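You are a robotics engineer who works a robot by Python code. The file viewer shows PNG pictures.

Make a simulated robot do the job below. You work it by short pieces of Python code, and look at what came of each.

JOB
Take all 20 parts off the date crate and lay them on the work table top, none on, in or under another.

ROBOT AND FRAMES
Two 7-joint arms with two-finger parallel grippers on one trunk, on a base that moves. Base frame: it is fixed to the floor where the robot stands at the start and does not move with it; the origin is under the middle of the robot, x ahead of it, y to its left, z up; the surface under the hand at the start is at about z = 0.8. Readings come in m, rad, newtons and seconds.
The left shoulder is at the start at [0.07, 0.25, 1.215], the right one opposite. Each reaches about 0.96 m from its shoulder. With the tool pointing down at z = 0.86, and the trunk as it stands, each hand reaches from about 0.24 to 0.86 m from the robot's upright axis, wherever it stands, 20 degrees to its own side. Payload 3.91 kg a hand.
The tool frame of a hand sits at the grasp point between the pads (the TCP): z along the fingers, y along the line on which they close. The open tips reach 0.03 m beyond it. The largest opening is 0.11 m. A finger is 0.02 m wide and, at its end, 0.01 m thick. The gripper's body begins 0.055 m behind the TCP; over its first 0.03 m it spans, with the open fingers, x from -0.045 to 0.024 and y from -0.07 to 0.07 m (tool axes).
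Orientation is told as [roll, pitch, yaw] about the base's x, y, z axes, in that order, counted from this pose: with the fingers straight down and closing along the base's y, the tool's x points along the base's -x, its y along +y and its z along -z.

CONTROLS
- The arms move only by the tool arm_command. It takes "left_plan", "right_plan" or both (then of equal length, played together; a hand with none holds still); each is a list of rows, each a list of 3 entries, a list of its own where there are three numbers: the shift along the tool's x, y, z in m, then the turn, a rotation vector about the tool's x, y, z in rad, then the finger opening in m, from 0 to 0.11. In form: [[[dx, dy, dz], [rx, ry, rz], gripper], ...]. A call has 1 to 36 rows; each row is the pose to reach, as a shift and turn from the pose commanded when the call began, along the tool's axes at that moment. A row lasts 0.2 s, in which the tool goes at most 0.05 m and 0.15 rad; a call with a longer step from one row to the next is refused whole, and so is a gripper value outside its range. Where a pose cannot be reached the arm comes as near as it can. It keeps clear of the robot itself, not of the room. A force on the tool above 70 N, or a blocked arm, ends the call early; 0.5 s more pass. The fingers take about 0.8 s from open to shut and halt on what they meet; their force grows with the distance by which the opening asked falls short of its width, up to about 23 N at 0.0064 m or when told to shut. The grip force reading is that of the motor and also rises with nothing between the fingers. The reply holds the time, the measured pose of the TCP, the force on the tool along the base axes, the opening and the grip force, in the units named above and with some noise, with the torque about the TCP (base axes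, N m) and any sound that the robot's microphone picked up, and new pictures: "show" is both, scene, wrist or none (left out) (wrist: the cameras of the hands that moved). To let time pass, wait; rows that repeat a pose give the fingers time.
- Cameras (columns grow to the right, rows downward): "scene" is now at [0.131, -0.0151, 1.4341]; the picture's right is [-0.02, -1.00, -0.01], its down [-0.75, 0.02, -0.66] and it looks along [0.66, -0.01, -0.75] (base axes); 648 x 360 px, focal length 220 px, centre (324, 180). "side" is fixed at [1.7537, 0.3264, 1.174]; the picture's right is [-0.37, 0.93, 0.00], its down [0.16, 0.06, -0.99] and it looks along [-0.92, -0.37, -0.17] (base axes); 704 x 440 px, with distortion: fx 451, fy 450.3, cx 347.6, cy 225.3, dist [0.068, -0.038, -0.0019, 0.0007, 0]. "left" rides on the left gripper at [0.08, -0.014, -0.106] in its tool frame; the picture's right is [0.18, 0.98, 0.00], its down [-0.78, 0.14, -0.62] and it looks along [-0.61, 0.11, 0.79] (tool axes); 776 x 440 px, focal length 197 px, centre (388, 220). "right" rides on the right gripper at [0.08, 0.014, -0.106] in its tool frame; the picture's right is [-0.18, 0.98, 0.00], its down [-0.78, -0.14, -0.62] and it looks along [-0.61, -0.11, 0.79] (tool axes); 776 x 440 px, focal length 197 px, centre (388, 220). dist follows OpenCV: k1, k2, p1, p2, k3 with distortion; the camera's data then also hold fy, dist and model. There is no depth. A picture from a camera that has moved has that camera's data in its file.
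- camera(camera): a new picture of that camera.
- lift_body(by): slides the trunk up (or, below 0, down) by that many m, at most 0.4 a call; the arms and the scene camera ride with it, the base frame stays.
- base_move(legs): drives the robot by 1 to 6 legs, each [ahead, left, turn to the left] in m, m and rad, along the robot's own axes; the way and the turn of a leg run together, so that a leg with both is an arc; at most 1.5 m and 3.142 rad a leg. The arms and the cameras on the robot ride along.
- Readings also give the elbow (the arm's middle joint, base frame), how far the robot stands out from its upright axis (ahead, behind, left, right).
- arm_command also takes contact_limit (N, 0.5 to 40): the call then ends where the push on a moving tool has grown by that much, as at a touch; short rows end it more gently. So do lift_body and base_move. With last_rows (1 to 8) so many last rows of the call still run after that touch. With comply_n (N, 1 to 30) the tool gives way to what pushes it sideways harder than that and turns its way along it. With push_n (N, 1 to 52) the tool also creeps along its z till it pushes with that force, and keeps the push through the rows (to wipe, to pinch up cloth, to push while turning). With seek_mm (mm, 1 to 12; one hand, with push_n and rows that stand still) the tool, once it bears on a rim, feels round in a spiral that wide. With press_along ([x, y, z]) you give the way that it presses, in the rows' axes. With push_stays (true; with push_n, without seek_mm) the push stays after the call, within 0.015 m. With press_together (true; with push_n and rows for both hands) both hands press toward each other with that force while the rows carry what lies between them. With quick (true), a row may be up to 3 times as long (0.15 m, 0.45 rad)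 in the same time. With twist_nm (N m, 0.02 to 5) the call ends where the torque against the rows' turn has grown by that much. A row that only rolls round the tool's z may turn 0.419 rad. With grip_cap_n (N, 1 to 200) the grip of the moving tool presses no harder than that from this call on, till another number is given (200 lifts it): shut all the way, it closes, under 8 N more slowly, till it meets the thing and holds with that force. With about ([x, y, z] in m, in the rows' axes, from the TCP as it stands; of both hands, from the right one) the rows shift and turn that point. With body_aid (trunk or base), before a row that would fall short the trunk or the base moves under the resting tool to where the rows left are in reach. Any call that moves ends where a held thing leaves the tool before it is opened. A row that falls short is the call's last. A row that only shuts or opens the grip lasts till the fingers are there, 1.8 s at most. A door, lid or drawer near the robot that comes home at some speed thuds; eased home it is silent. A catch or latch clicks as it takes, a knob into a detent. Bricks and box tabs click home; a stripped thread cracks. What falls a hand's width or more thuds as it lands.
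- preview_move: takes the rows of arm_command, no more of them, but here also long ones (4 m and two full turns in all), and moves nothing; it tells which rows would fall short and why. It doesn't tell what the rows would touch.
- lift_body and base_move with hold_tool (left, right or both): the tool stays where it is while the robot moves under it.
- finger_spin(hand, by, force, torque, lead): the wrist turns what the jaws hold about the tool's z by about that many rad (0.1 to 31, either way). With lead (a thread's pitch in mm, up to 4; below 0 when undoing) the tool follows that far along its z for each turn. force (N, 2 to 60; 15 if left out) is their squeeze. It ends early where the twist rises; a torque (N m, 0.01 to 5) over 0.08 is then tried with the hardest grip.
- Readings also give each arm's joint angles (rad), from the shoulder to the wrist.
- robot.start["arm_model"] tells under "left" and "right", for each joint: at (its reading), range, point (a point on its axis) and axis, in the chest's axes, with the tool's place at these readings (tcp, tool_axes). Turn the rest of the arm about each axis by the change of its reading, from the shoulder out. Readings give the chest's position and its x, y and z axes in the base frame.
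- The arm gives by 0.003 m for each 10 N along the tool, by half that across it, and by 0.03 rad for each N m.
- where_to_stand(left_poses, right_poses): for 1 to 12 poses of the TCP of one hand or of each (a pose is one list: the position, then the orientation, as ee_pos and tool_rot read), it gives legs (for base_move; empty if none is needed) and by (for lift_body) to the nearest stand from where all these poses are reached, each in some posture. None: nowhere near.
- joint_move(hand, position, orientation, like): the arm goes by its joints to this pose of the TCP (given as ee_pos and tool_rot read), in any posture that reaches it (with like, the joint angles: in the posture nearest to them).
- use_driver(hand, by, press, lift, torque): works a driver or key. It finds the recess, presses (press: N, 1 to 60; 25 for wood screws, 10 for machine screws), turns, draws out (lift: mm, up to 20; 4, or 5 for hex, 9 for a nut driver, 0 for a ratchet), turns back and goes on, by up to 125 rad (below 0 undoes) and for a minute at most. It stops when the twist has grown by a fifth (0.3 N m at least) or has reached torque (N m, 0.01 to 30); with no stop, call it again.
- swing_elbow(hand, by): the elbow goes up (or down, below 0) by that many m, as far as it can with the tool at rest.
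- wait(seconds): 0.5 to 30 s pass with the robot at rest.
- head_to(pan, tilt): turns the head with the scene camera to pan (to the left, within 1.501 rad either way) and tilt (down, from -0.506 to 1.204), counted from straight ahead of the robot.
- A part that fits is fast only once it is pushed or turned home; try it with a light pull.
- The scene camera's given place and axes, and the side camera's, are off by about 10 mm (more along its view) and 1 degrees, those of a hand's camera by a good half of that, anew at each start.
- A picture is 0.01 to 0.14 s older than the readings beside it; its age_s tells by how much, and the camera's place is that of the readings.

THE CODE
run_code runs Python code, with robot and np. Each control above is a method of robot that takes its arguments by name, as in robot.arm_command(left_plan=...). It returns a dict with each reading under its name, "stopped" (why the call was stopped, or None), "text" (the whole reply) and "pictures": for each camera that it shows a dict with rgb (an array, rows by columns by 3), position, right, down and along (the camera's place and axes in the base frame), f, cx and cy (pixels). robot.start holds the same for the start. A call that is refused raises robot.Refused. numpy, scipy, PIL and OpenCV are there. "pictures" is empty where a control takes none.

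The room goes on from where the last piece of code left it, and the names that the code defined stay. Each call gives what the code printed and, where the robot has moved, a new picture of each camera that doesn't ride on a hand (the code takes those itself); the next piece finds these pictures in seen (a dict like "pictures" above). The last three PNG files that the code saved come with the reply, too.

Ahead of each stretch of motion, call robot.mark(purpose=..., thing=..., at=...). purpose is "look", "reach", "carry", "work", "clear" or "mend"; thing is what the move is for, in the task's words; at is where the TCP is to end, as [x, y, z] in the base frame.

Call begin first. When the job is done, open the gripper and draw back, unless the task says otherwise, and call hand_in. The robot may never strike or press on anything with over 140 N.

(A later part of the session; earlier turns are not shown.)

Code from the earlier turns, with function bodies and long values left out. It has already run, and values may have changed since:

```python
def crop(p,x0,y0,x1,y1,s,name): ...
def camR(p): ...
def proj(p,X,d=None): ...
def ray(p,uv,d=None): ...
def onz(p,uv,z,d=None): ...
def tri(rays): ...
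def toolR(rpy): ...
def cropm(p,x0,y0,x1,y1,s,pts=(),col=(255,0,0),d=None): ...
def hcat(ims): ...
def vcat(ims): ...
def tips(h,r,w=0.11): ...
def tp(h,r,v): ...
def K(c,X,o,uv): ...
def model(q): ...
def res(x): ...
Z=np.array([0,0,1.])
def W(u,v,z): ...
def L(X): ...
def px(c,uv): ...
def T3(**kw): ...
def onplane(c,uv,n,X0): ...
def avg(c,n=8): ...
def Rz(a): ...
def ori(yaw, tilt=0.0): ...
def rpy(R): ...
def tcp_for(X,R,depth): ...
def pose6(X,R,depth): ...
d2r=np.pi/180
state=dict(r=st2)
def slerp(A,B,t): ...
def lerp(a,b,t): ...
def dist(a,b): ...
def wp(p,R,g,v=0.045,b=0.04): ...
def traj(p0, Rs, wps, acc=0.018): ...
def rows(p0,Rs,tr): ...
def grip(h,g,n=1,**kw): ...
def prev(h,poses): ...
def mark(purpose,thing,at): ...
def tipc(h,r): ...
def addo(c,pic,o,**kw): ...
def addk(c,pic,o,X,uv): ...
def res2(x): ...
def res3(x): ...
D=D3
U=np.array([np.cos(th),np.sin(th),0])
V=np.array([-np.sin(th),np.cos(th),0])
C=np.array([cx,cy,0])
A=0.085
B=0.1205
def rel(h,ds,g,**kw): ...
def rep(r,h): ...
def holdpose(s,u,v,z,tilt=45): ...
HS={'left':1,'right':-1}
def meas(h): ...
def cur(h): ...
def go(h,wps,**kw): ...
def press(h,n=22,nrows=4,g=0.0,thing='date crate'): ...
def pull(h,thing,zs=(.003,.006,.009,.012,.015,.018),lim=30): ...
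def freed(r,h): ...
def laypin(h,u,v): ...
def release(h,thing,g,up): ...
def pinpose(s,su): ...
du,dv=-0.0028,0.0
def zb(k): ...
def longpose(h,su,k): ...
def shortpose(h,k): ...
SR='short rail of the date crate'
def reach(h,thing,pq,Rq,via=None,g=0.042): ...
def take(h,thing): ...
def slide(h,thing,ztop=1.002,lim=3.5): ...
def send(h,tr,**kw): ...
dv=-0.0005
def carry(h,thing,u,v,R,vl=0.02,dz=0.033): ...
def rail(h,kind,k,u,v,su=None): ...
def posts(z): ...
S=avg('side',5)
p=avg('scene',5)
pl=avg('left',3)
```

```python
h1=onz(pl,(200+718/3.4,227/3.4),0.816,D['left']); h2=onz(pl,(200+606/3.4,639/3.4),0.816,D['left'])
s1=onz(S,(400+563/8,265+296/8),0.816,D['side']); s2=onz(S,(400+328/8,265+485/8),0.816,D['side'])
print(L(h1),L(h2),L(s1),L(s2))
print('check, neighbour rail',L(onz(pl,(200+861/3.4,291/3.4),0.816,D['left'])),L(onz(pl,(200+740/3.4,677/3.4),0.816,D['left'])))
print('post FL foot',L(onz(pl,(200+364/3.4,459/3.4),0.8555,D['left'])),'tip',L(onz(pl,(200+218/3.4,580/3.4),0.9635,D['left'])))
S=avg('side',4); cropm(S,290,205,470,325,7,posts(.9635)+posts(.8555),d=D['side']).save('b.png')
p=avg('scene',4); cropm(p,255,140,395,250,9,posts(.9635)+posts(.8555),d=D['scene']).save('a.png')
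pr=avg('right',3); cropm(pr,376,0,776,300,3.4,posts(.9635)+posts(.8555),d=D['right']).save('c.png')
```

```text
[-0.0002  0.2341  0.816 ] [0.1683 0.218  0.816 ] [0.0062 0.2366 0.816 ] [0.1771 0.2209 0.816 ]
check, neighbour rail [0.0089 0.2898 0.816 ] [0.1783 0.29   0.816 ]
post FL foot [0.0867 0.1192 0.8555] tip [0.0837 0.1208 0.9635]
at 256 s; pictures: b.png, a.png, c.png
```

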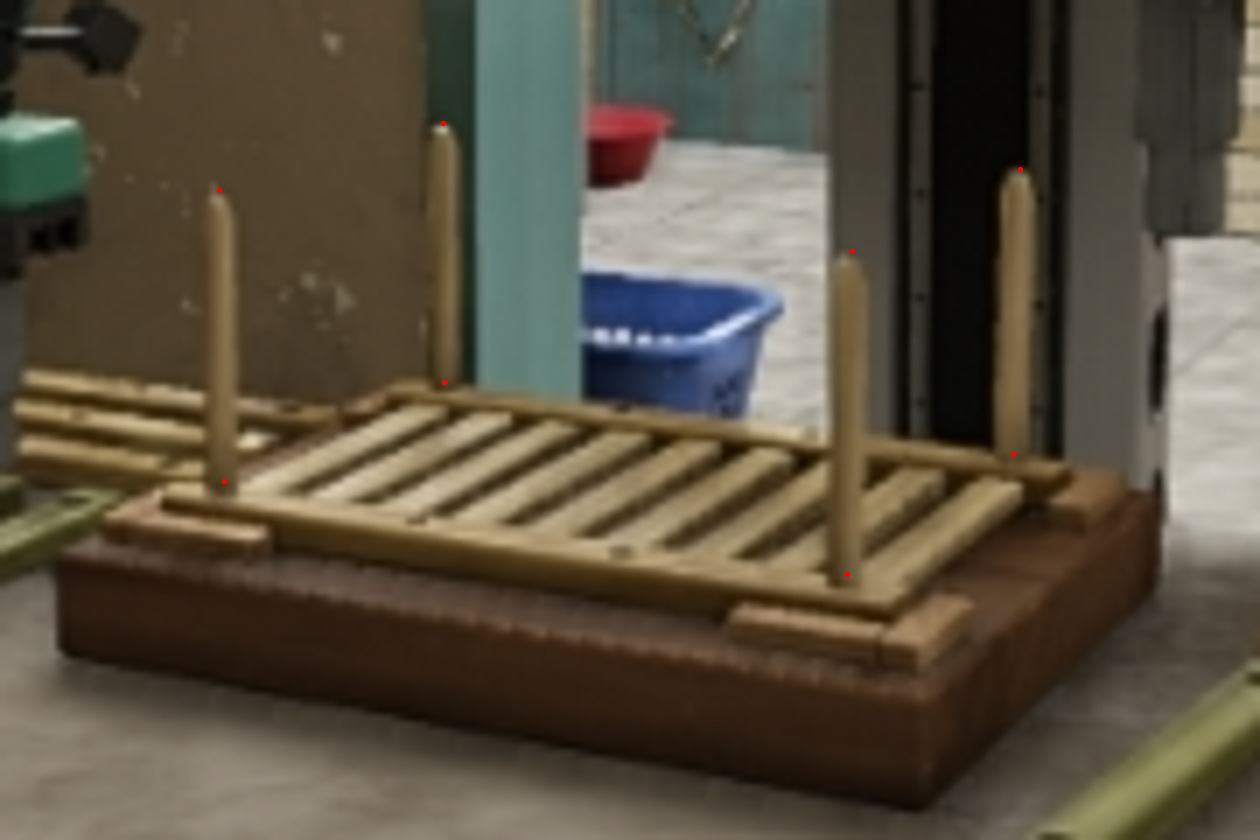

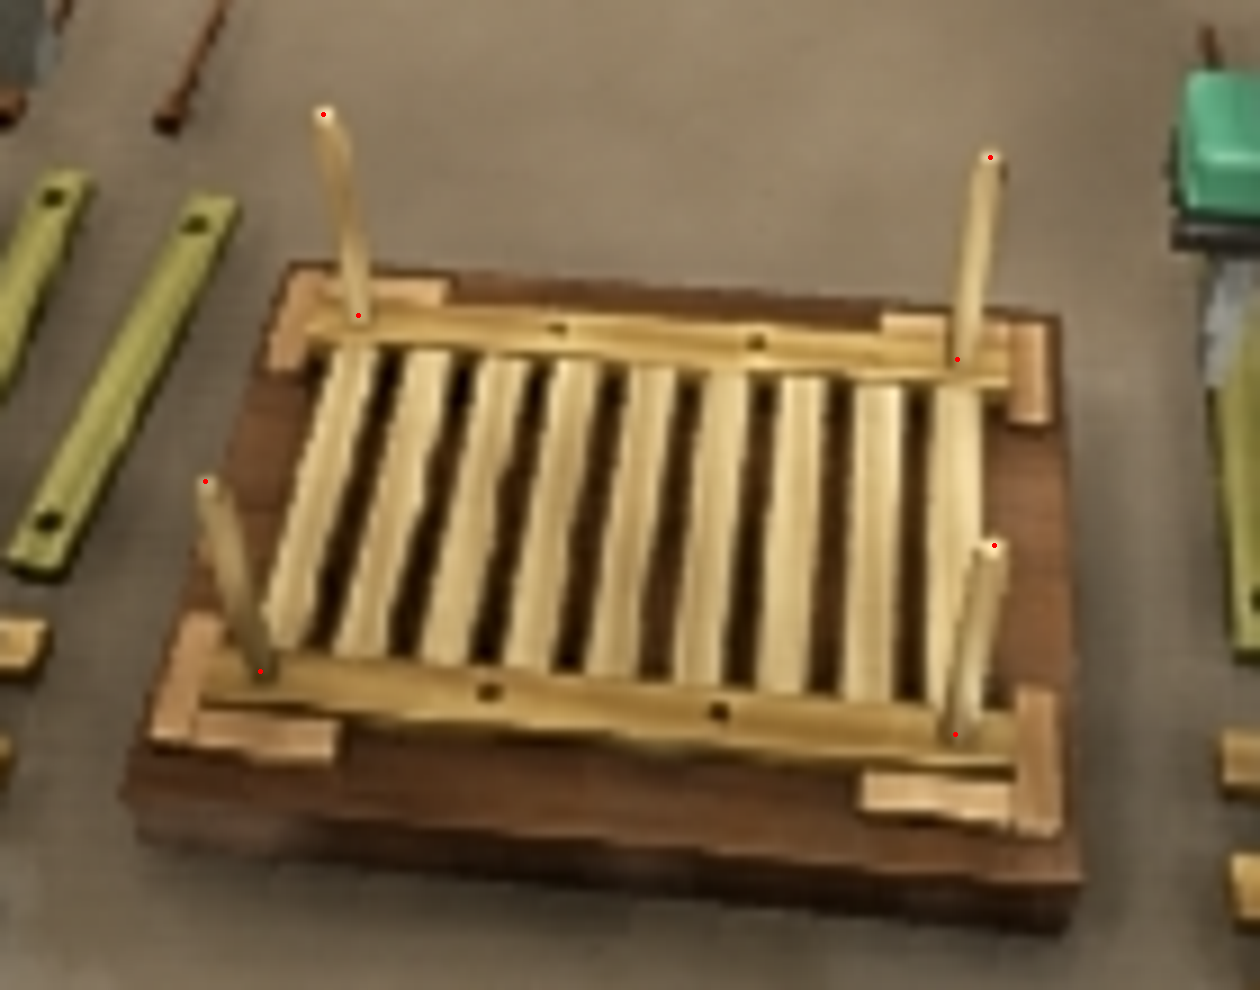

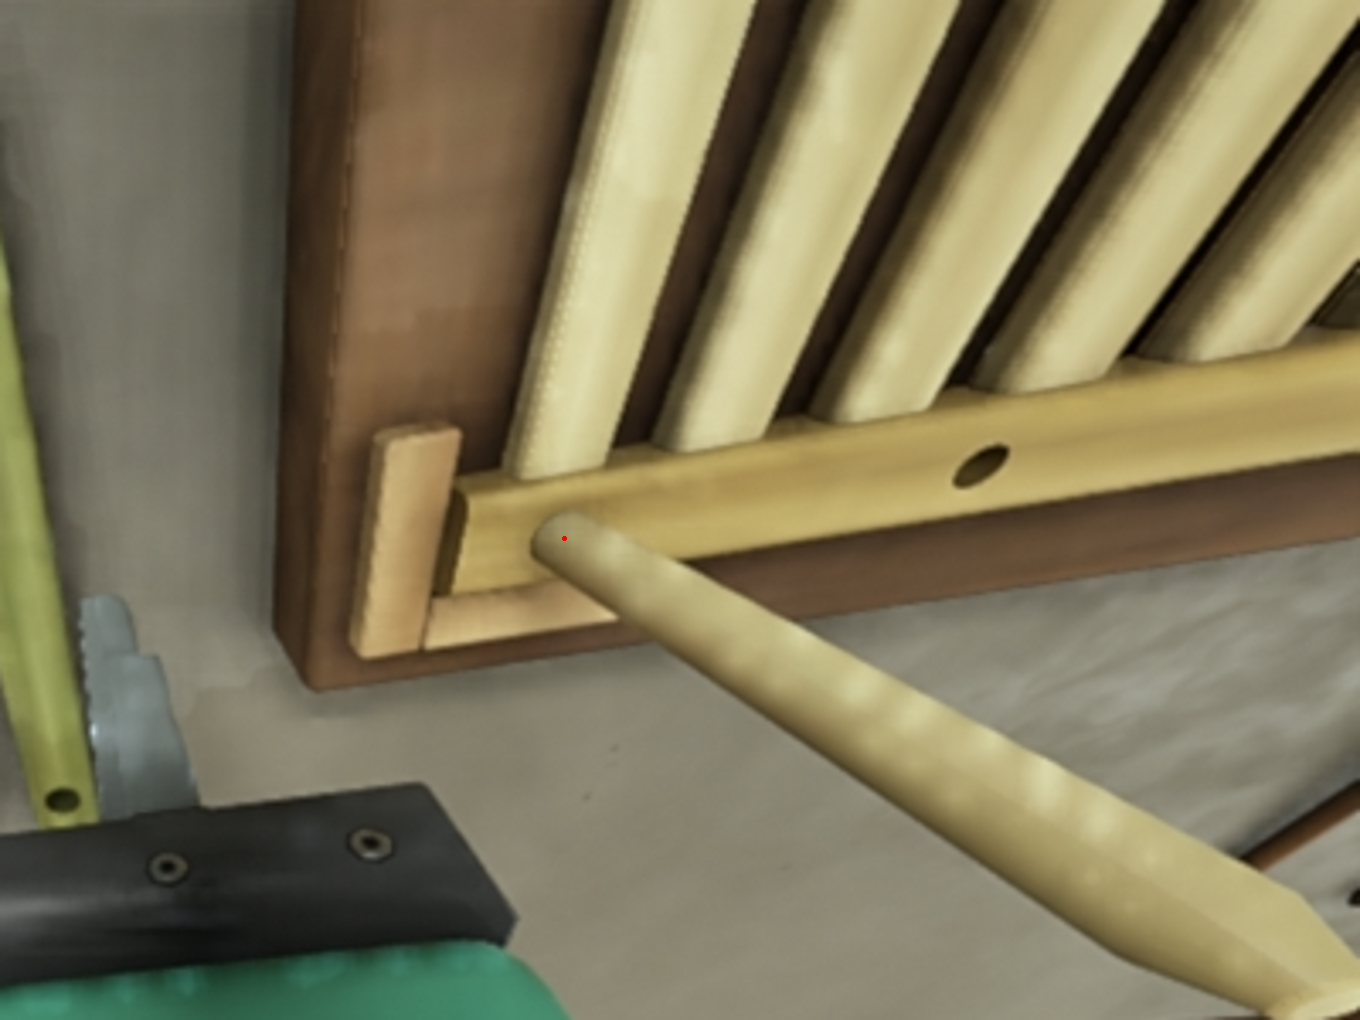

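```python
pq=W(0.081,0.226,0.833); Rq=ori(-0.095)
mark('mend',SR,pq)
r1=go('left',[wp(pq+0.02*Z,Rq,0.042,v=0.035,b=0.005),wp(pq,Rq,0.042,v=0.012)])
assert np.linalg.norm(meas('left')[0]-pq)<0.004
r2=take('left',SR)
pe=W(0.09,0.24,(r1['left_ee_pos'][2]+r2['left_ee_pos'][2])/2)
mark('mend',SR,pe)
r=go('left',[wp(pq+0.02*Z,Rq,0.0,v=0.012,b=0.01),wp(pe+0.02*Z,ori(0),0.0,v=0.012,b=0.01),wp(pe,ori(0),0.0,v=0.007)])
release('left',SR,0.036,0.05*Z)
# clearance model of a hand, for the moves among the posts
def box(x,y,z,n=0.006): 
    g=[np.linspace(a,b,max(2,int((b-a)/n)+1)) for a,b in(x,y,z)]; return np.array(np.meshgrid(*g)).reshape(3,-1).T
def handpts(g):
    return dict(finger=np.vstack([box((-.01,.01),(g/2,g/2+.015),(-.055,.03),.004),box((-.01,.01),(-g/2-.015,-g/2),(-.055,.03),.004)]),
      body=np.vstack([box((-.024,.024),(-.065,.065),(-.10,-.055)),box((-.045,-.02),(-.018,.018),(-.10,-.06))]),
      cam=box((.04,.115),(-.035,.035),(-.15,-.103)),wrist=box((-.055,.055),(-.055,.055),(-.25,-.10),.01))
def clear(tr,standing,skip=None):
    out={}
    for i,(p,R,g) in enumerate(tr):
        for k,X in handpts(g).items():
            Y=X@R.T+p; Lx=np.c_[(Y-C)@U,(Y-C)@V,Y[:,2]]
            d={'table':Lx[:,2].min()-0.816}
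            e=np.maximum(np.abs(Lx[:,:2])-[.127,.164],0); d['base']=np.sqrt((e**2).sum(1)+np.maximum(Lx[:,2]-.856,0)**2).min()
            for a,b in standing:
                d[(a,b)]=np.sqrt((Lx[:,0]-a*A-du)**2+(Lx[:,1]-b*B)**2+np.maximum(Lx[:,2]-.96,0)**2).min()-0.006
            for o,x in d.items():
                if x<out.get((k,o),(9,))[0]: out[(k,o)]=(round(float(x),3),i)
    print(len(tr),{k:v for k,v in out.items() if v[0]<0.03})
DQ=0.024
def postpose(s,su):
    R=ori(s*np.pi/2,65*d2r); return tcp_for(W(su*A+du,s*B+dv,.92),R,DQ),R
ALL=[(1,1),(1,-1),(-1,1),(-1,-1)]
pq,Rq=postpose(1,1); p0,Rs=cur('left')
wl=[wp(W(.085,.25,.97),slerp(Rs,Rq,0.45),0.036,b=0.08),wp(pq+0.045*V+0.02*Z,Rq,0.036,b=0.025),wp(pq,Rq,0.036,v=0.016)]
clear(traj(p0,Rs,wl),ALL); prev('left',[(w['p'],w['R']) for w in wl])
ph,Rh=holdpose(-1,A+du,0.055,0.861,tilt=30); p0,Rs=cur('right')
wr=[wp(W(.085,-.225,1.03),slerp(Rs,Rh,0.35),0.0,b=0.06),wp(W(.083,-.02,1.03),Rh,0.0,b=0.06),wp(ph+0.04*Z,Rh,0.0,b=0.02),wp(ph,Rh,0.0,v=0.02)]
clear(traj(p0,Rs,wr),ALL); prev('right',[(w['p'],w['R']) for w in wr])
```

```text
t=258.3 left tcp(uvz) [0.0825 0.2276 0.8315] F(uvz) [0.5 0.8 0.1] T [ 0.   -0.01  0.02] w 0.0415 gf 0.1
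    rows 8 err mm [ 1.7  1.4 -1.5] mrad [ 1. -0. -1.]
t=258.9 left tcp(uvz) [0.0823 0.2277 0.8313] F(uvz) [ 0.8 -0.9 -0.2] T [-0.    0.03  0.  ] w 0.0229 gf 23.2
t=260.9 left tcp(uvz) [0.091  0.2409 0.8317] F(uvz) [0.1 0.9 1.4] T [ 0.07 -0.05 -0.01] w 0.0229 gf 23.3
    rows 7 err mm [1.1 0.7 0.3] mrad [ 0.  0. -3.]
t=262.7 left tcp(uvz) [0.0907 0.2408 0.8815] F(uvz) [-0.8  0.1  0.3] T [-0.02  0.02 -0.03] w 0.0361 gf 0.1
    rows 6 err mm [ 0.4  0.5 -0. ] mrad [ 1. -2. -2.]
19 {('finger', (1, 1)): (0.012, 17)}
every row is in reach
20 {('finger', 'base'): (0.005, 19)}
every row is in reach
at 263 s; pictures: scene, side
```

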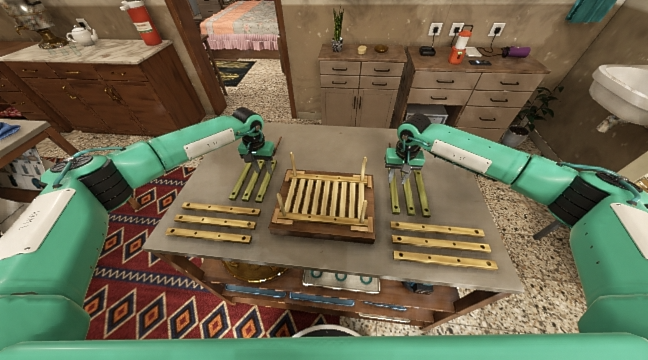

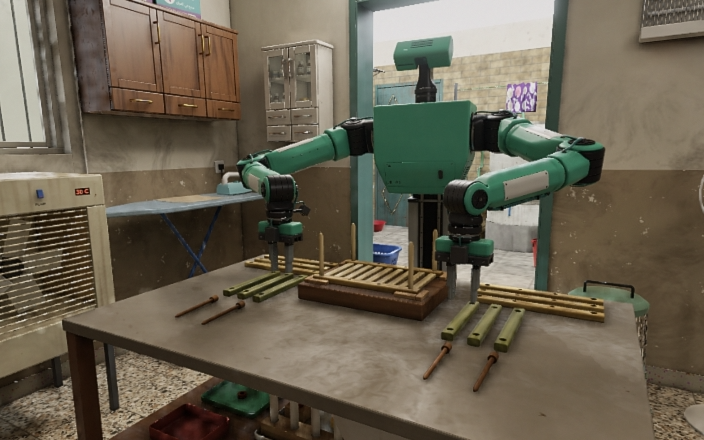

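```python
PO='corner post of the date crate'
pq,Rq=postpose(1,1); mark('reach',PO,pq)
r=go('left',wl)
p=avg('left',2); cropm(p,288,60,488,280,4,tipc('left',r),d=D['left']).save('a.png')
assert np.linalg.norm(meas('left')[0]-pq)<0.004
r=grip('left',0.0)
assert 0.007<r['left_grip_width']<0.014
mark('reach','date crate',ph)
r=go('right',wr)
S=avg('side',3); cropm(S,270,150,520,330,5).save('b.png')
p=avg('right',2); cropm(p,288,0,488,260,4).save('c.png')
```

```text
t=266.9 left tcp(uvz) [0.0834 0.1417 0.9295] F(uvz) [-0.2 -0.9 -0.2] T [-0.02  0.07 -0.01] w 0.0361 gf 0.1
    rows 19 err mm [ 1.2 -0.2 -0.6] mrad [-2.  4. -4.]
t=267.7 left tcp(uvz) [0.0829 0.1425 0.9289] F(uvz) [0.3 1.3 0. ] T [ 0.04 -0.03  0.02] w 0.0108 gf 22.7
t=272.1 right tcp(uvz) [0.0836 0.0494 0.8926] F(uvz) [-0.   0.1  0.6] T [ 0.03 -0.02 -0.01] w 0.0002 gf 17.8
    rows 20 err mm [1.5 0.6 0.6] mrad [ 1. -2. -2.]
at 272 s; pictures: scene, side, a.png, b.png, c.png
```

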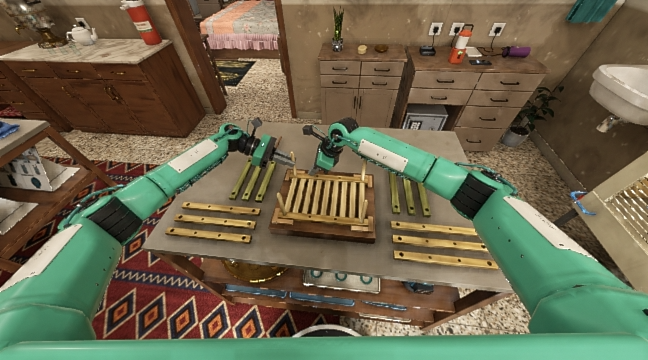

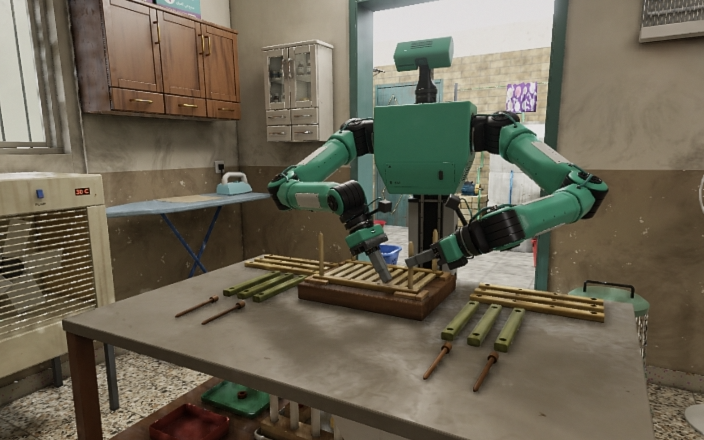

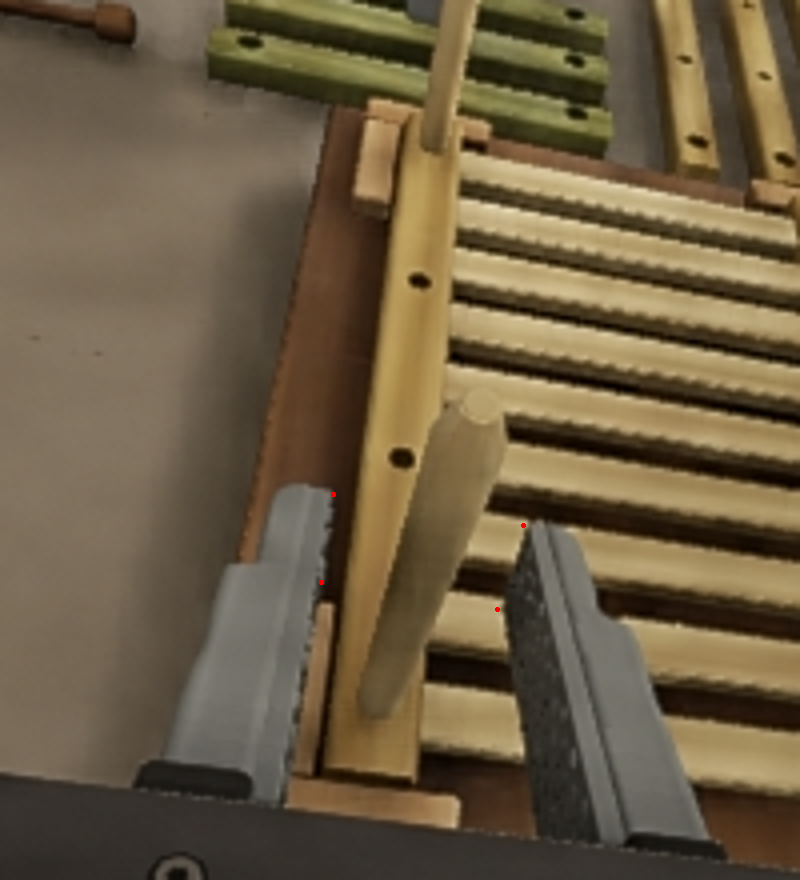

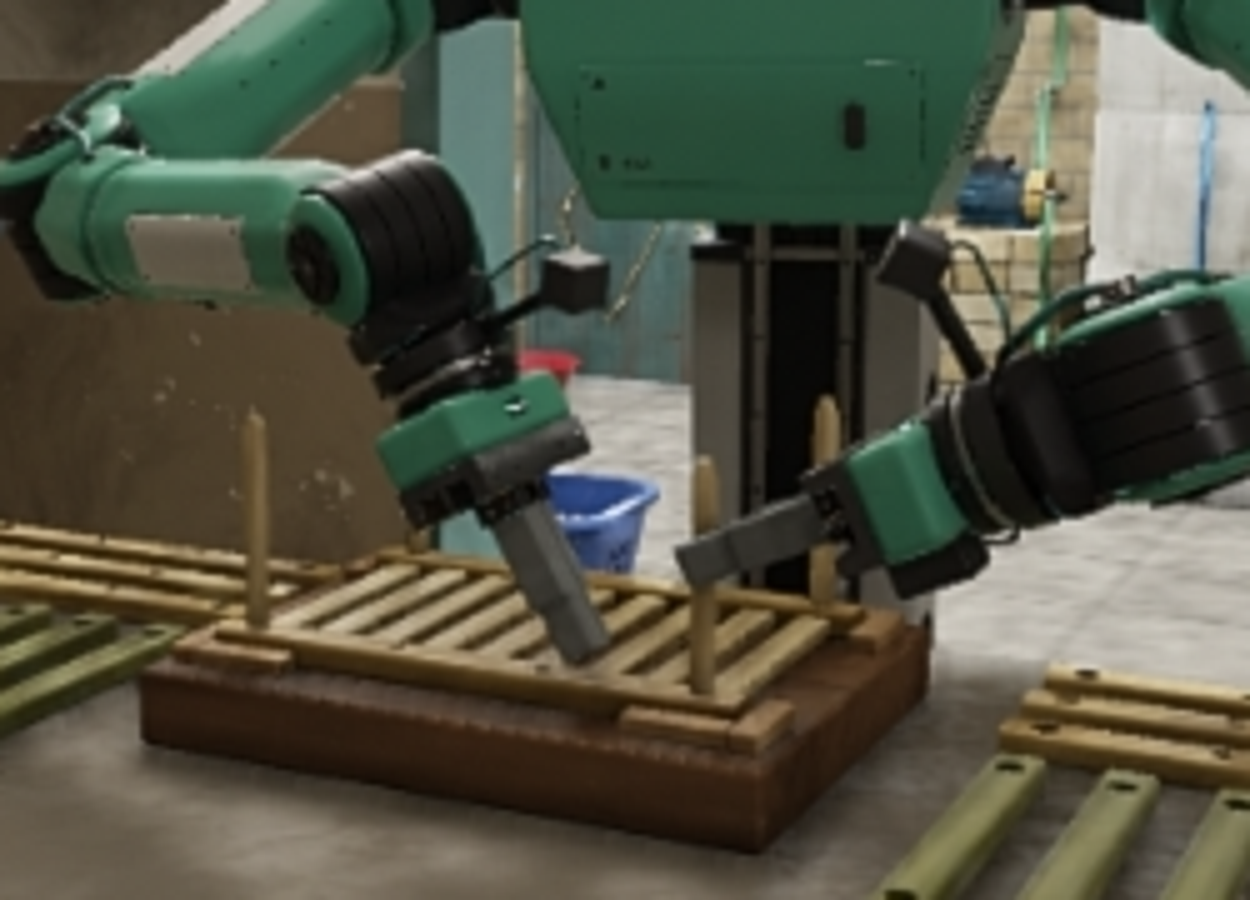

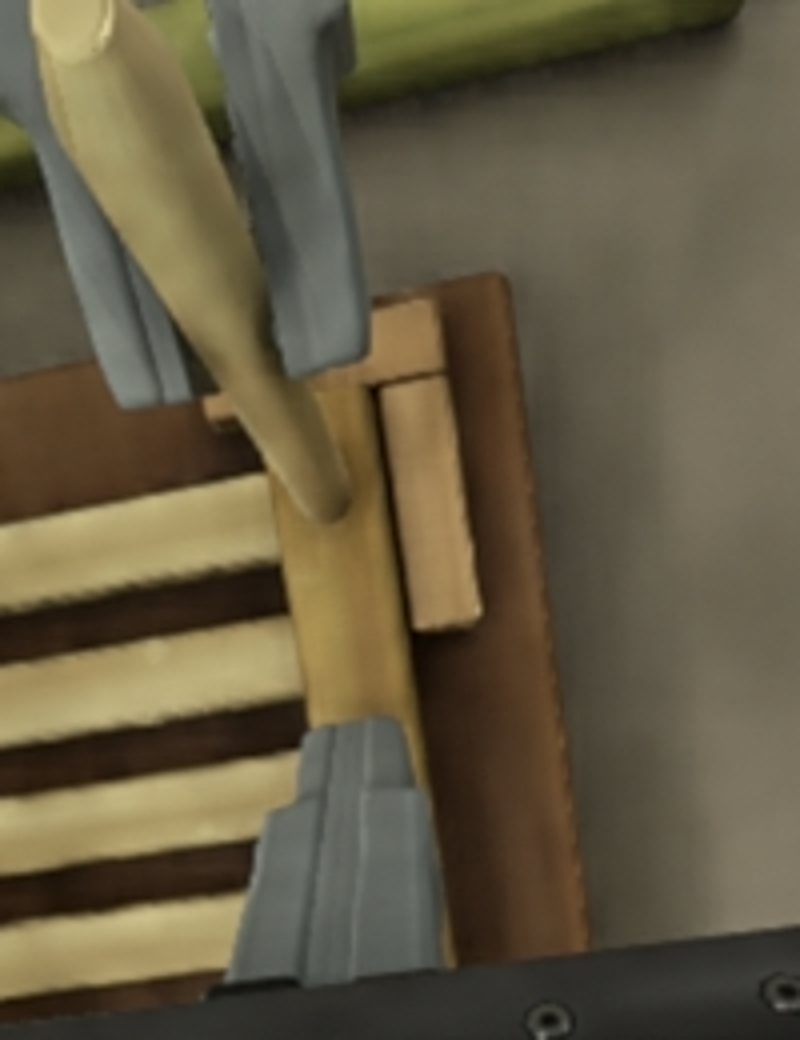

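```python
r=press('right',28,5)
assert r['right_ft_force'][2]>20
def pull(h,thing,zs=(.003,.006,.009,.012,.015,.018),lim=30):
    p0,Rs=cur(h); mark('work',thing,p0+zs[-1]*Z)
    return send(h,[(p0+z*Z,Rs,0.0) for z in zs],contact_limit=lim)
r=pull('left',PO,zs=(.003,.006,.009,.012,.016,.020,.024),lim=22); rep(r,'right')
S=avg('side',3); cropm(S,330,190,480,325,7).save('b.png')
p=avg('right',2); cropm(p,288,0,488,260,4).save('c.png')
```

```text
t=273.2 right tcp(uvz) [0.0827 0.0484 0.8865] F(uvz) [-2.5 -2.9 27.7] T [0.1  0.07 0.04] w 0.0002 gf 17.5
t=275.8 left tcp(uvz) [0.0829 0.1421 0.9536] F(uvz) [-0.3 -0.2 -0.1] T [-0.01  0.02 -0.01] w 0.0108 gf 23.1
    ['heard: pop']
    rows 7 err mm [ 0.4  0.4 -0.3] mrad [-2. -1.  4.]
t=275.8 right tcp(uvz) [0.0827 0.0483 0.8865] F(uvz) [-2.9 -2.8 26.3] T [0.09 0.07 0.03] w 0.0002 gf 18.0
    ['heard: pop']
at 276 s; pictures: scene, side, b.png, c.png
```

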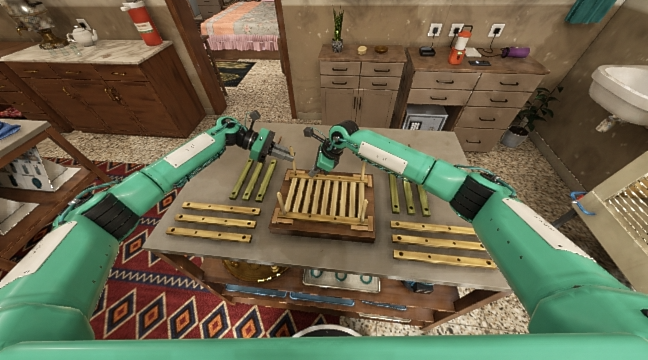

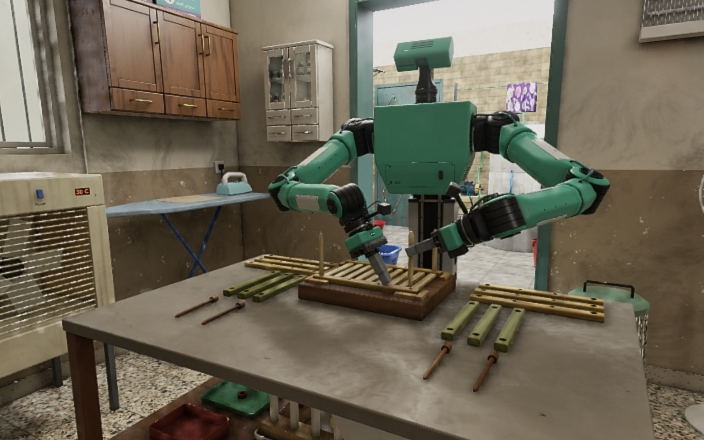

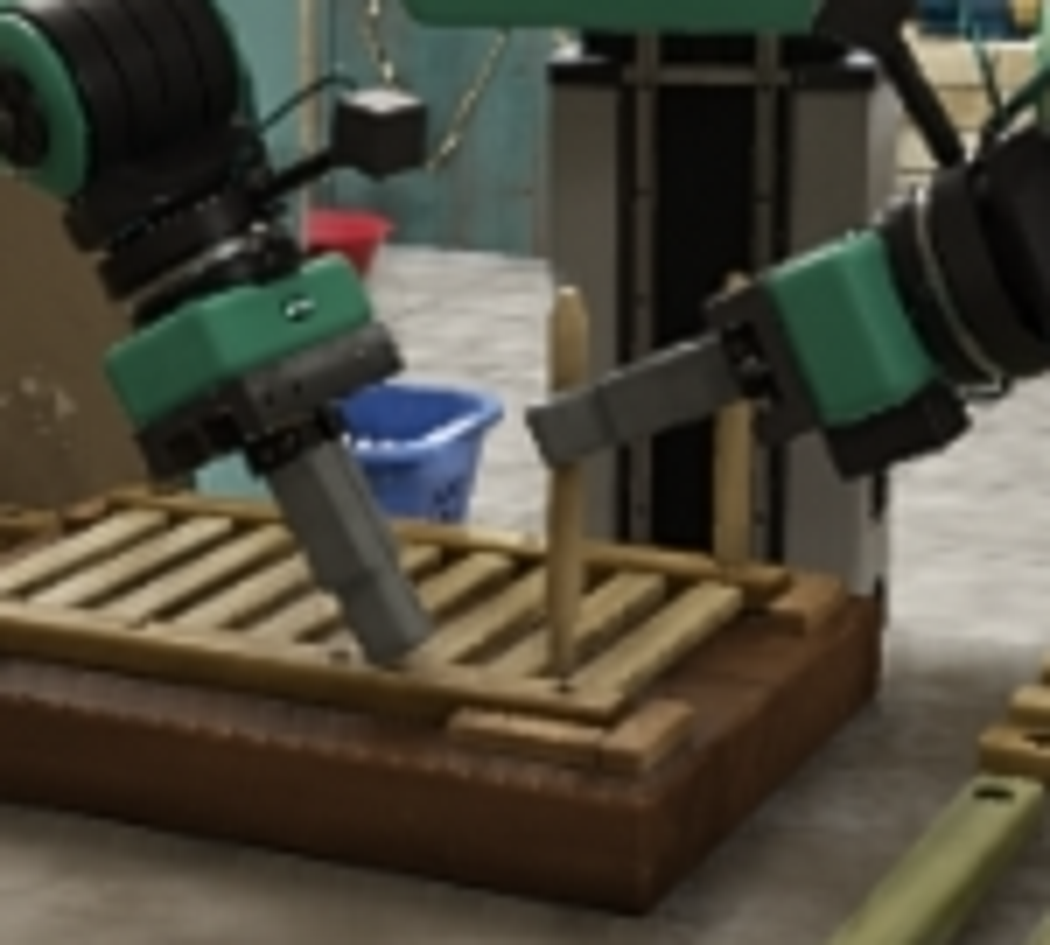

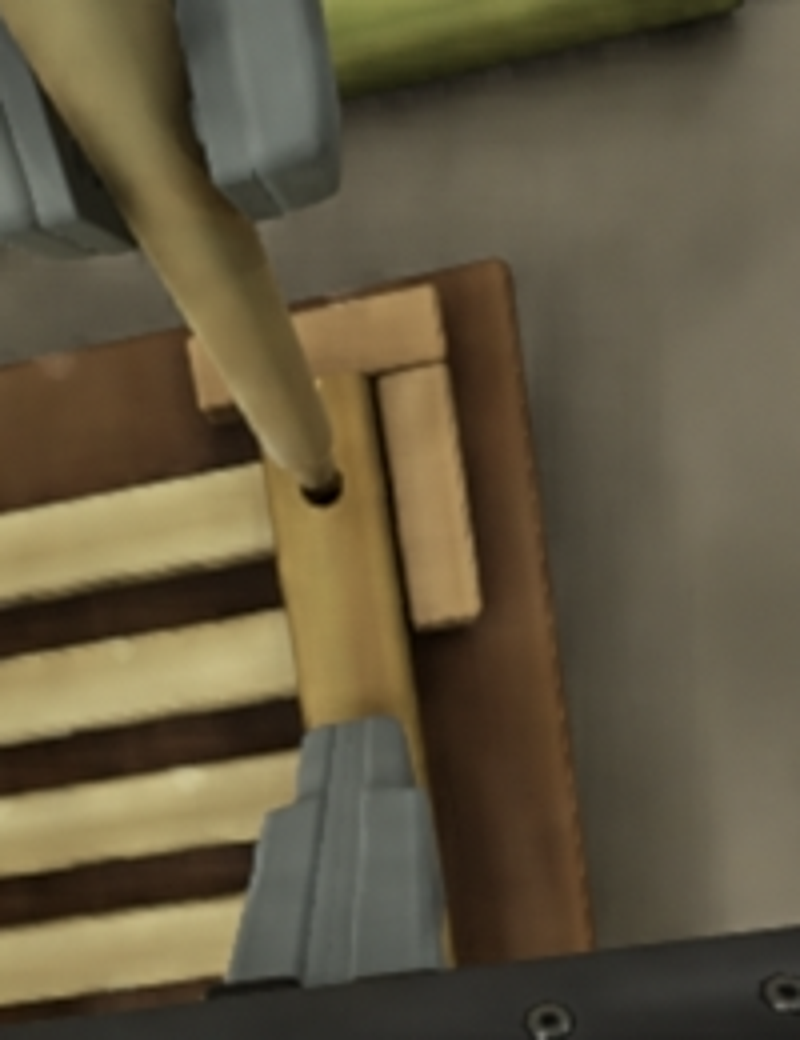

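```python
from scipy.spatial import cKDTree
def gap(tr,other):
    p,R=meas(other); T=cKDTree(np.vstack(list(handpts(state['r'][other+'_grip_width']).values()))@R.T+p)
    return min(T.query(np.vstack(list(handpts(g).values()))[::3]@R_.T+p_)[0].min() for p_,R_,g in tr)
def laypost_wps(h,u,v):
    s=HS[h]; p0,Rs=cur(h); Rp=ori(0,-25*d2r); Xp=W(u,v,.8108); a=L(p0)
    return [wp(p0+0.025*Z+s*0.008*V,Rs,0.0,v=0.025,b=0.015),wp(tcp_for(W(u-.03,s*max(abs(v)+.015,.15),.95),Rp,DQ),slerp(Rs,Rp,0.75),0.0,b=0.06),wp(tcp_for(Xp+0.015*Z,Rp,DQ),Rp,0.0,v=0.035,b=0.005),wp(tcp_for(Xp,Rp,DQ),Rp,0.0,v=0.006)]
w=laypost_wps('left',.235,.165); tr=traj(*cur('left'),w)
clear(tr,[(1,-1),(-1,1),(-1,-1)]); g_=gap(tr,'right'); print('gap to other hand',g_)
prev('left',[(x['p'],x['R']) for x in w])
assert g_>0.025
mark('carry',PO,w[-1]['p']); r=go('left',w)
S=avg('side',3); cropm(S,340,230,520,400,6).save('b.png')
assert r['stopped'] is None and r['left_grip_width']>0.008
release('left',PO,0.026,0.06*Z-0.015*U)
S=avg('side',3); cropm(S,340,230,520,400,6).save('c.png')
```

```text
23 {('finger', 'table'): (-0.015, 22), ('cam', 'base'): (0.021, 22)}
gap to other hand 0.01590718139324452
every row is in reach
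Traceback (most recent call last):
  File "code44", line 12, in <module>
    assert g_>0.025
           ^^^^^^^^
AssertionError
at 276 s; pictures: scene, side
```

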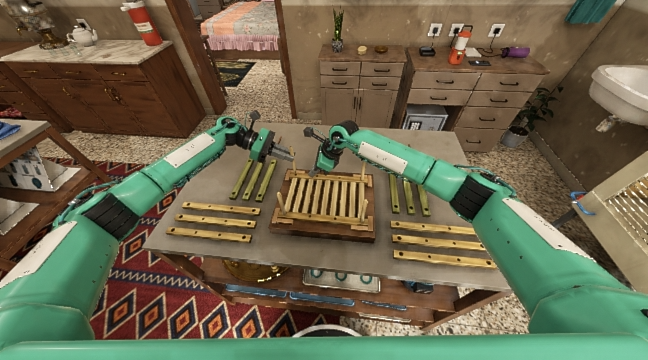

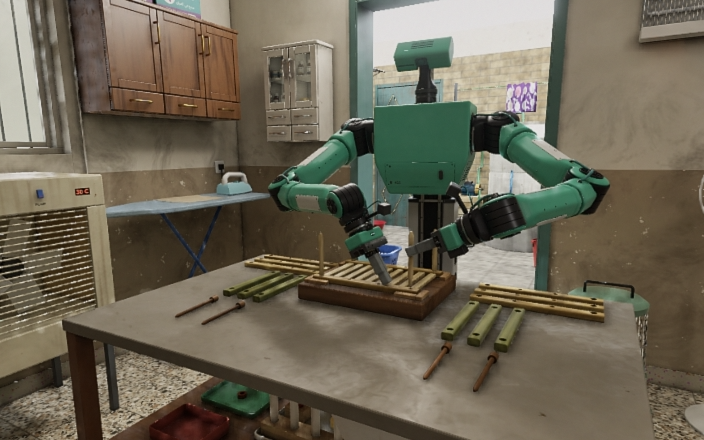

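```python
def gap(tr,other):
    p,R=meas(other); T=cKDTree(np.vstack(list(handpts(state['r'][other+'_grip_width']).values()))@R.T+p)
    d=[T.query(np.vstack(list(handpts(g).values()))[::3]@R_.T+p_)[0].min() for p_,R_,g in tr]; print('gap',np.round(d,3)); return min(d)
def laypost_wps(h,u,v):
    s=HS[h]; p0,Rs=cur(h); Rp=ori(0,-25*d2r); Xp=W(u,v,.8108); a=L(p0)
    return [wp(p0+0.018*Z+s*0.016*V,Rs,0.0,v=0.025,b=0.012),wp(tcp_for(W(u-.035,s*max(abs(v)+.05,.19),.95),Rp,DQ),slerp(Rs,Rp,0.7),0.0,b=0.06),wp(tcp_for(Xp+0.015*Z,Rp,DQ),Rp,0.0,v=0.035,b=0.005),wp(tcp_for(Xp,Rp,DQ),Rp,0.0,v=0.006)]
w=laypost_wps('left',.235,.17); tr=traj(*cur('left'),w)
clear(tr,[(1,-1),(-1,1),(-1,-1)]); g_=gap(tr,'right')
prev('left',[(x['p'],x['R']) for x in w])
assert g_>0.02
mark('carry',PO,w[-1]['p']); r=go('left',w)
S=avg('side',3); cropm(S,340,230,520,400,6).save('b.png')
assert r['stopped'] is None and r['left_grip_width']>0.008
release('left',PO,0.026,0.06*Z-0.015*U)
S=avg('side',3); cropm(S,340,230,520,400,6).save('c.png')
```

```text
23 {('finger', 'table'): (-0.015, 22), ('cam', 'base'): (0.021, 22)}
gap [0.078 0.075 0.076 0.079 0.083 0.088 0.093 0.099 0.105 0.101 0.097 0.094 0.091 0.082 0.067 0.059 0.053 0.042 0.034 0.026 0.021 0.021 0.021]
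every row is in reach
t=280.6 left tcp(uvz) [0.2235 0.1705 0.8315] F(uvz) [ 0.5 -0.3  0.2] T [-0.01  0.03 -0.02] w 0.0108 gf 23.3
    rows 23 err mm [-1.3  0.7 -1.1] mrad [-1. -3.  3.]
t=282.5 left tcp(uvz) [0.211  0.1714 0.8943] F(uvz) [-0.3  0.5  0.1] T [0.01 0.   0.02] w 0.0257 gf 0.1
    rows 6 err mm [1.8 1.  2.1] mrad [3. 2. 3.]
at 283 s; pictures: scene, side, b.png, c.png
```

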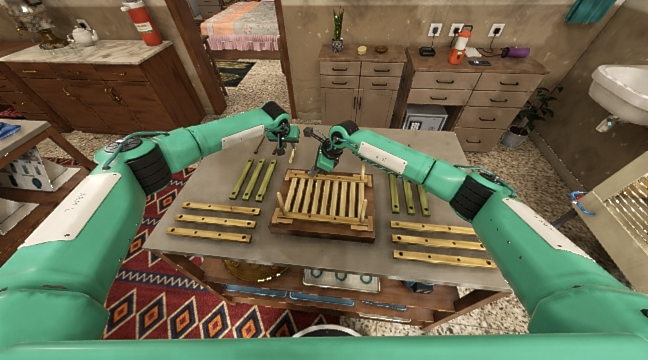

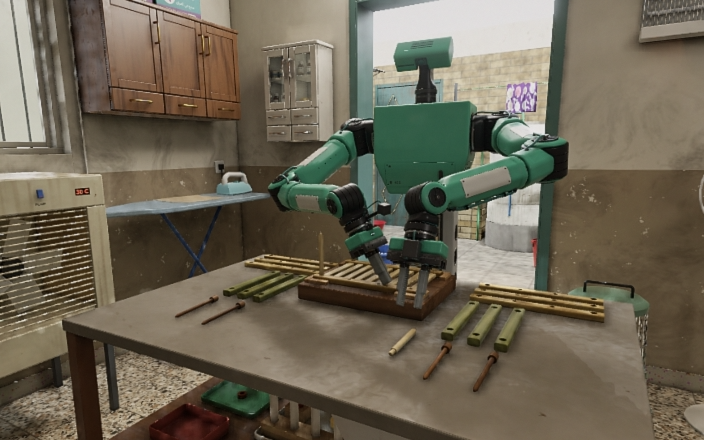

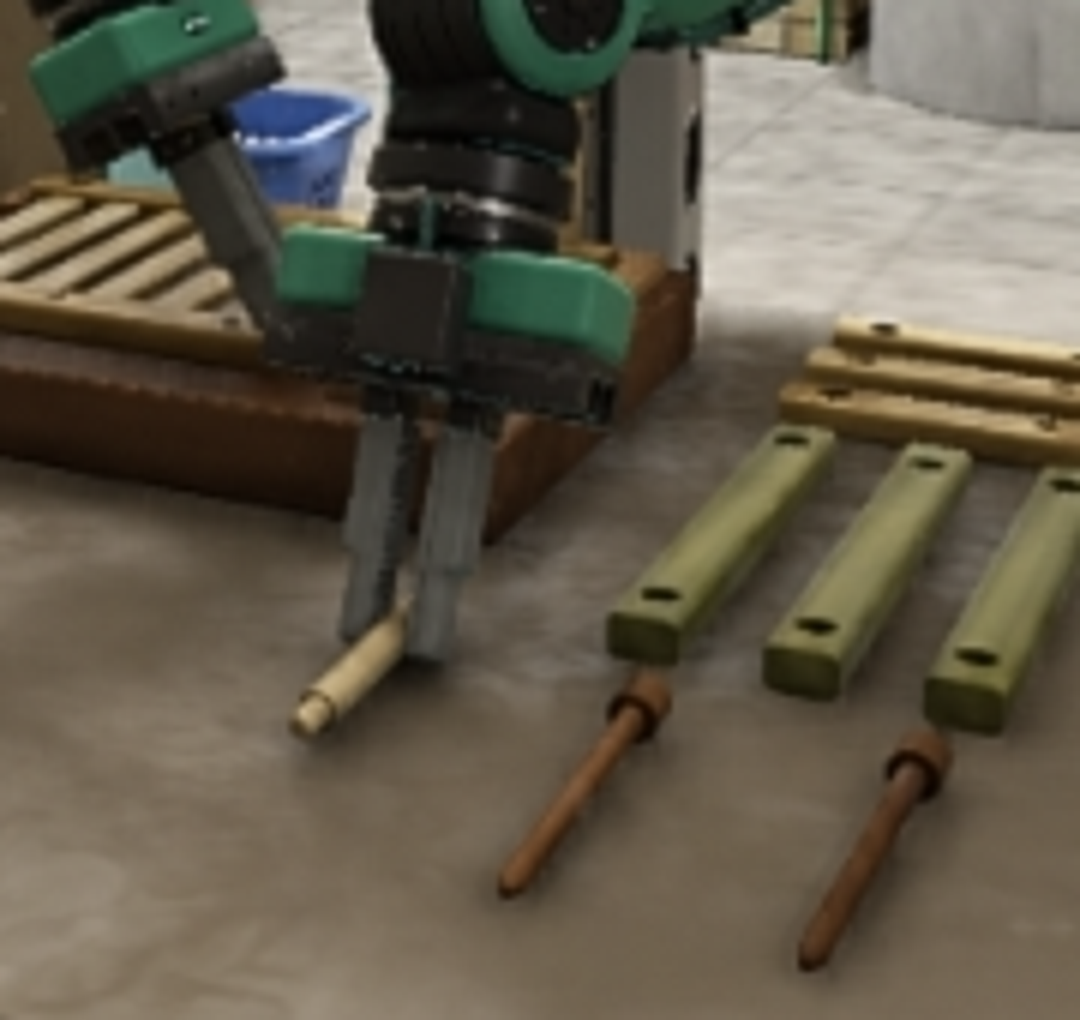

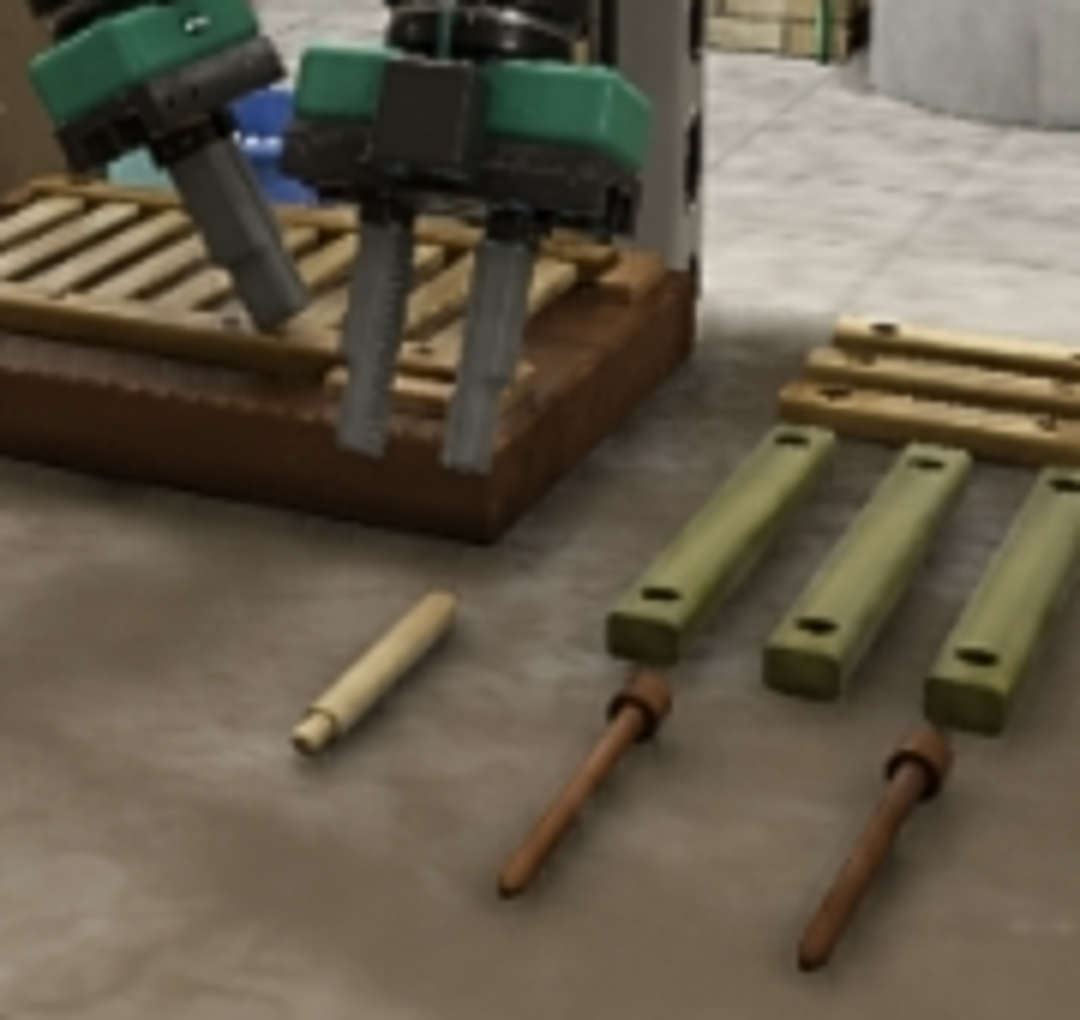

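```python
pq,Rq=postpose(-1,1); p0,Rs=cur('right')
w=[wp(p0+0.11*Z-0.035*V,slerp(Rs,Rq,0.3),0.036,v=0.04,b=0.05),wp(pq+0.085*Z,Rq,0.036,b=0.035),wp(pq,Rq,0.036,v=0.02)]
tr=traj(p0,Rs,w); clear(tr,[(1,-1),(-1,1),(-1,-1)]); gap(tr,'left'); prev('right',[(x['p'],x['R']) for x in w])
ph,Rh=holdpose(1,A+du,-0.055,0.860,tilt=30); p0,Rs=cur('left')
w2=[wp(W(.14,.06,.97),slerp(Rs,Rh,0.65),0.0,b=0.07),wp(ph+0.04*Z,Rh,0.0,b=0.025),wp(ph,Rh,0.0,v=0.02)]
clear(traj(p0,Rs,w2),[(1,-1),(-1,1),(-1,-1)]); prev('left',[(x['p'],x['R']) for x in w2])
```

```text
12 {('finger', 'base'): (0.0, 0), ('finger', (1, -1)): (0.012, 8)}
gap [0.025 0.038 0.059 0.085 0.114 0.15  0.189 0.216 0.223 0.224 0.226 0.227]
every row is in reach
18 {('finger', 'base'): (0.004, 17)}
left hand would fall short: row 2, 3 (row 2: the arm would meet the other arm; short by 0.066 m and 0.314 rad; the last pose is in reach with the trunk moved by -0.25 m; with body_aid the robot looks for a place from which the rows are in reach)
at 283 s; pictures: scene, side
```

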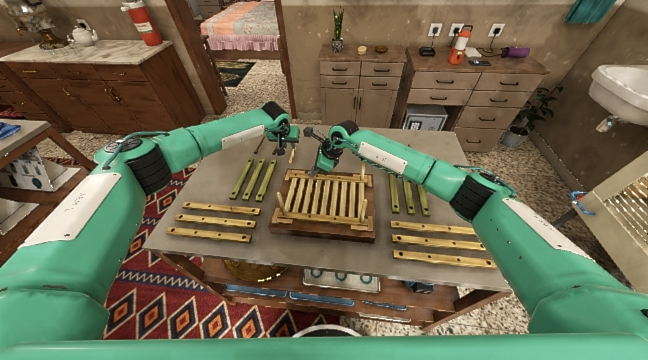

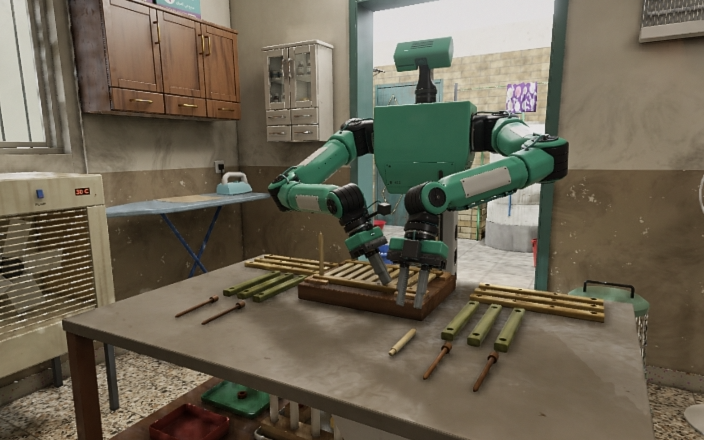

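```python
mark('reach',PO,pq); r=go('right',w)
p=avg('right',2); cropm(p,288,60,488,280,4,tipc('right',r),d=D['right']).save('a.png')
assert np.linalg.norm(meas('right')[0]-pq)<0.005
r=grip('right',0.0); assert 0.009<r['right_grip_width']<0.013
prev('left',[(x['p'],x['R']) for x in w2]); assert gap(traj(*cur('left'),w2),'right')>0.02
mark('reach','date crate',ph); r=go('left',w2)
assert np.linalg.norm(meas('left')[0]-ph)<0.004
r=press('left',28,5); assert r['left_ft_force'][2]>20
r=pull('right',PO,zs=(.003,.006,.009,.012,.016,.020,.024),lim=22)
assert freed(r,'right')
w=laypost_wps('right',.235,-.17); tr=traj(*cur('right'),w)
clear(tr,[(-1,1),(-1,-1)]); assert gap(tr,'left')>0.017
mark('carry',PO,w[-1]['p']); r=go('right',w)
assert r['stopped'] is None and r['right_grip_width']>0.008
release('right',PO,0.026,0.06*Z-0.015*U)
S=avg('side',3); cropm(S,160,180,480,390,4).save('c.png')
```

```text
t=285.4 right tcp(uvz) [ 0.082  -0.1435  0.9296] F(uvz) [-0.2  0.4 -0.3] T [ 0.    0.   -0.02] w 0.0358 gf 0.0
    rows 12 err mm [-0.3 -0.7 -0.5] mrad [-2. -1.  1.]
t=286.2 right tcp(uvz) [ 0.082  -0.1436  0.9292] F(uvz) [ 0.2 -0.8  0. ] T [-0.01 -0.03  0.01] w 0.0107 gf 22.8
every row is in reach
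gap [0.223 0.216 0.208 0.197 0.187 0.181 0.177 0.178 0.179 0.164 0.146 0.125 0.101 0.078 0.059 0.049 0.056 0.061]
t=291.0 left tcp(uvz) [ 0.0816 -0.0507  0.8906] F(uvz) [0.1 1.  0.3] T [-0.03 -0.   -0.02] w 0.0 gf 17.8
    rows 18 err mm [-0.9 -2.  -0.4] mrad [-2.  2. -1.]
t=292.2 left tcp(uvz) [ 0.0809 -0.0486  0.8861] F(uvz) [-4.2  2.9 27.3] T [-0.12  0.15  0.  ] w 0.0 gf 18.0
t=294.1 right tcp(uvz) [ 0.0817 -0.1433  0.9532] F(uvz) [-0.1 -0.9 -1. ] T [-0.02 -0.   -0.02] w 0.0107 gf 23.4
    ['heard: pop']
    rows 7 err mm [-0.5 -0.2 -0.8] mrad [-2. -4. -0.]
23 {('finger', 'table'): (-0.015, 22), ('cam', 'base'): (0.021, 22)}
gap [0.078 0.075 0.077 0.08  0.084 0.088 0.094 0.1   0.106 0.101 0.097 0.093 0.09  0.08  0.067 0.059 0.053 0.043 0.034 0.026 0.021 0.021 0.021]
t=299.9 right tcp(uvz) [ 0.224  -0.1694  0.8322] F(uvz) [-0.7  0.   0.1] T [ 0.   -0.01  0.01] w 0.0107 gf 22.9
    rows 23 err mm [-0.8  0.7 -0.4] mrad [2. 5. 2.]
t=301.7 right tcp(uvz) [ 0.2093 -0.1701  0.8916] F(uvz) [1.2 1.  0.9] T [ 0.01 -0.01  0.02] w 0.026 gf 0.1
    rows 6 err mm [-0.3 -0.3 -0.8] mrad [3. 0. 1.]
at 302 s; pictures: scene, side, a.png, c.png
```

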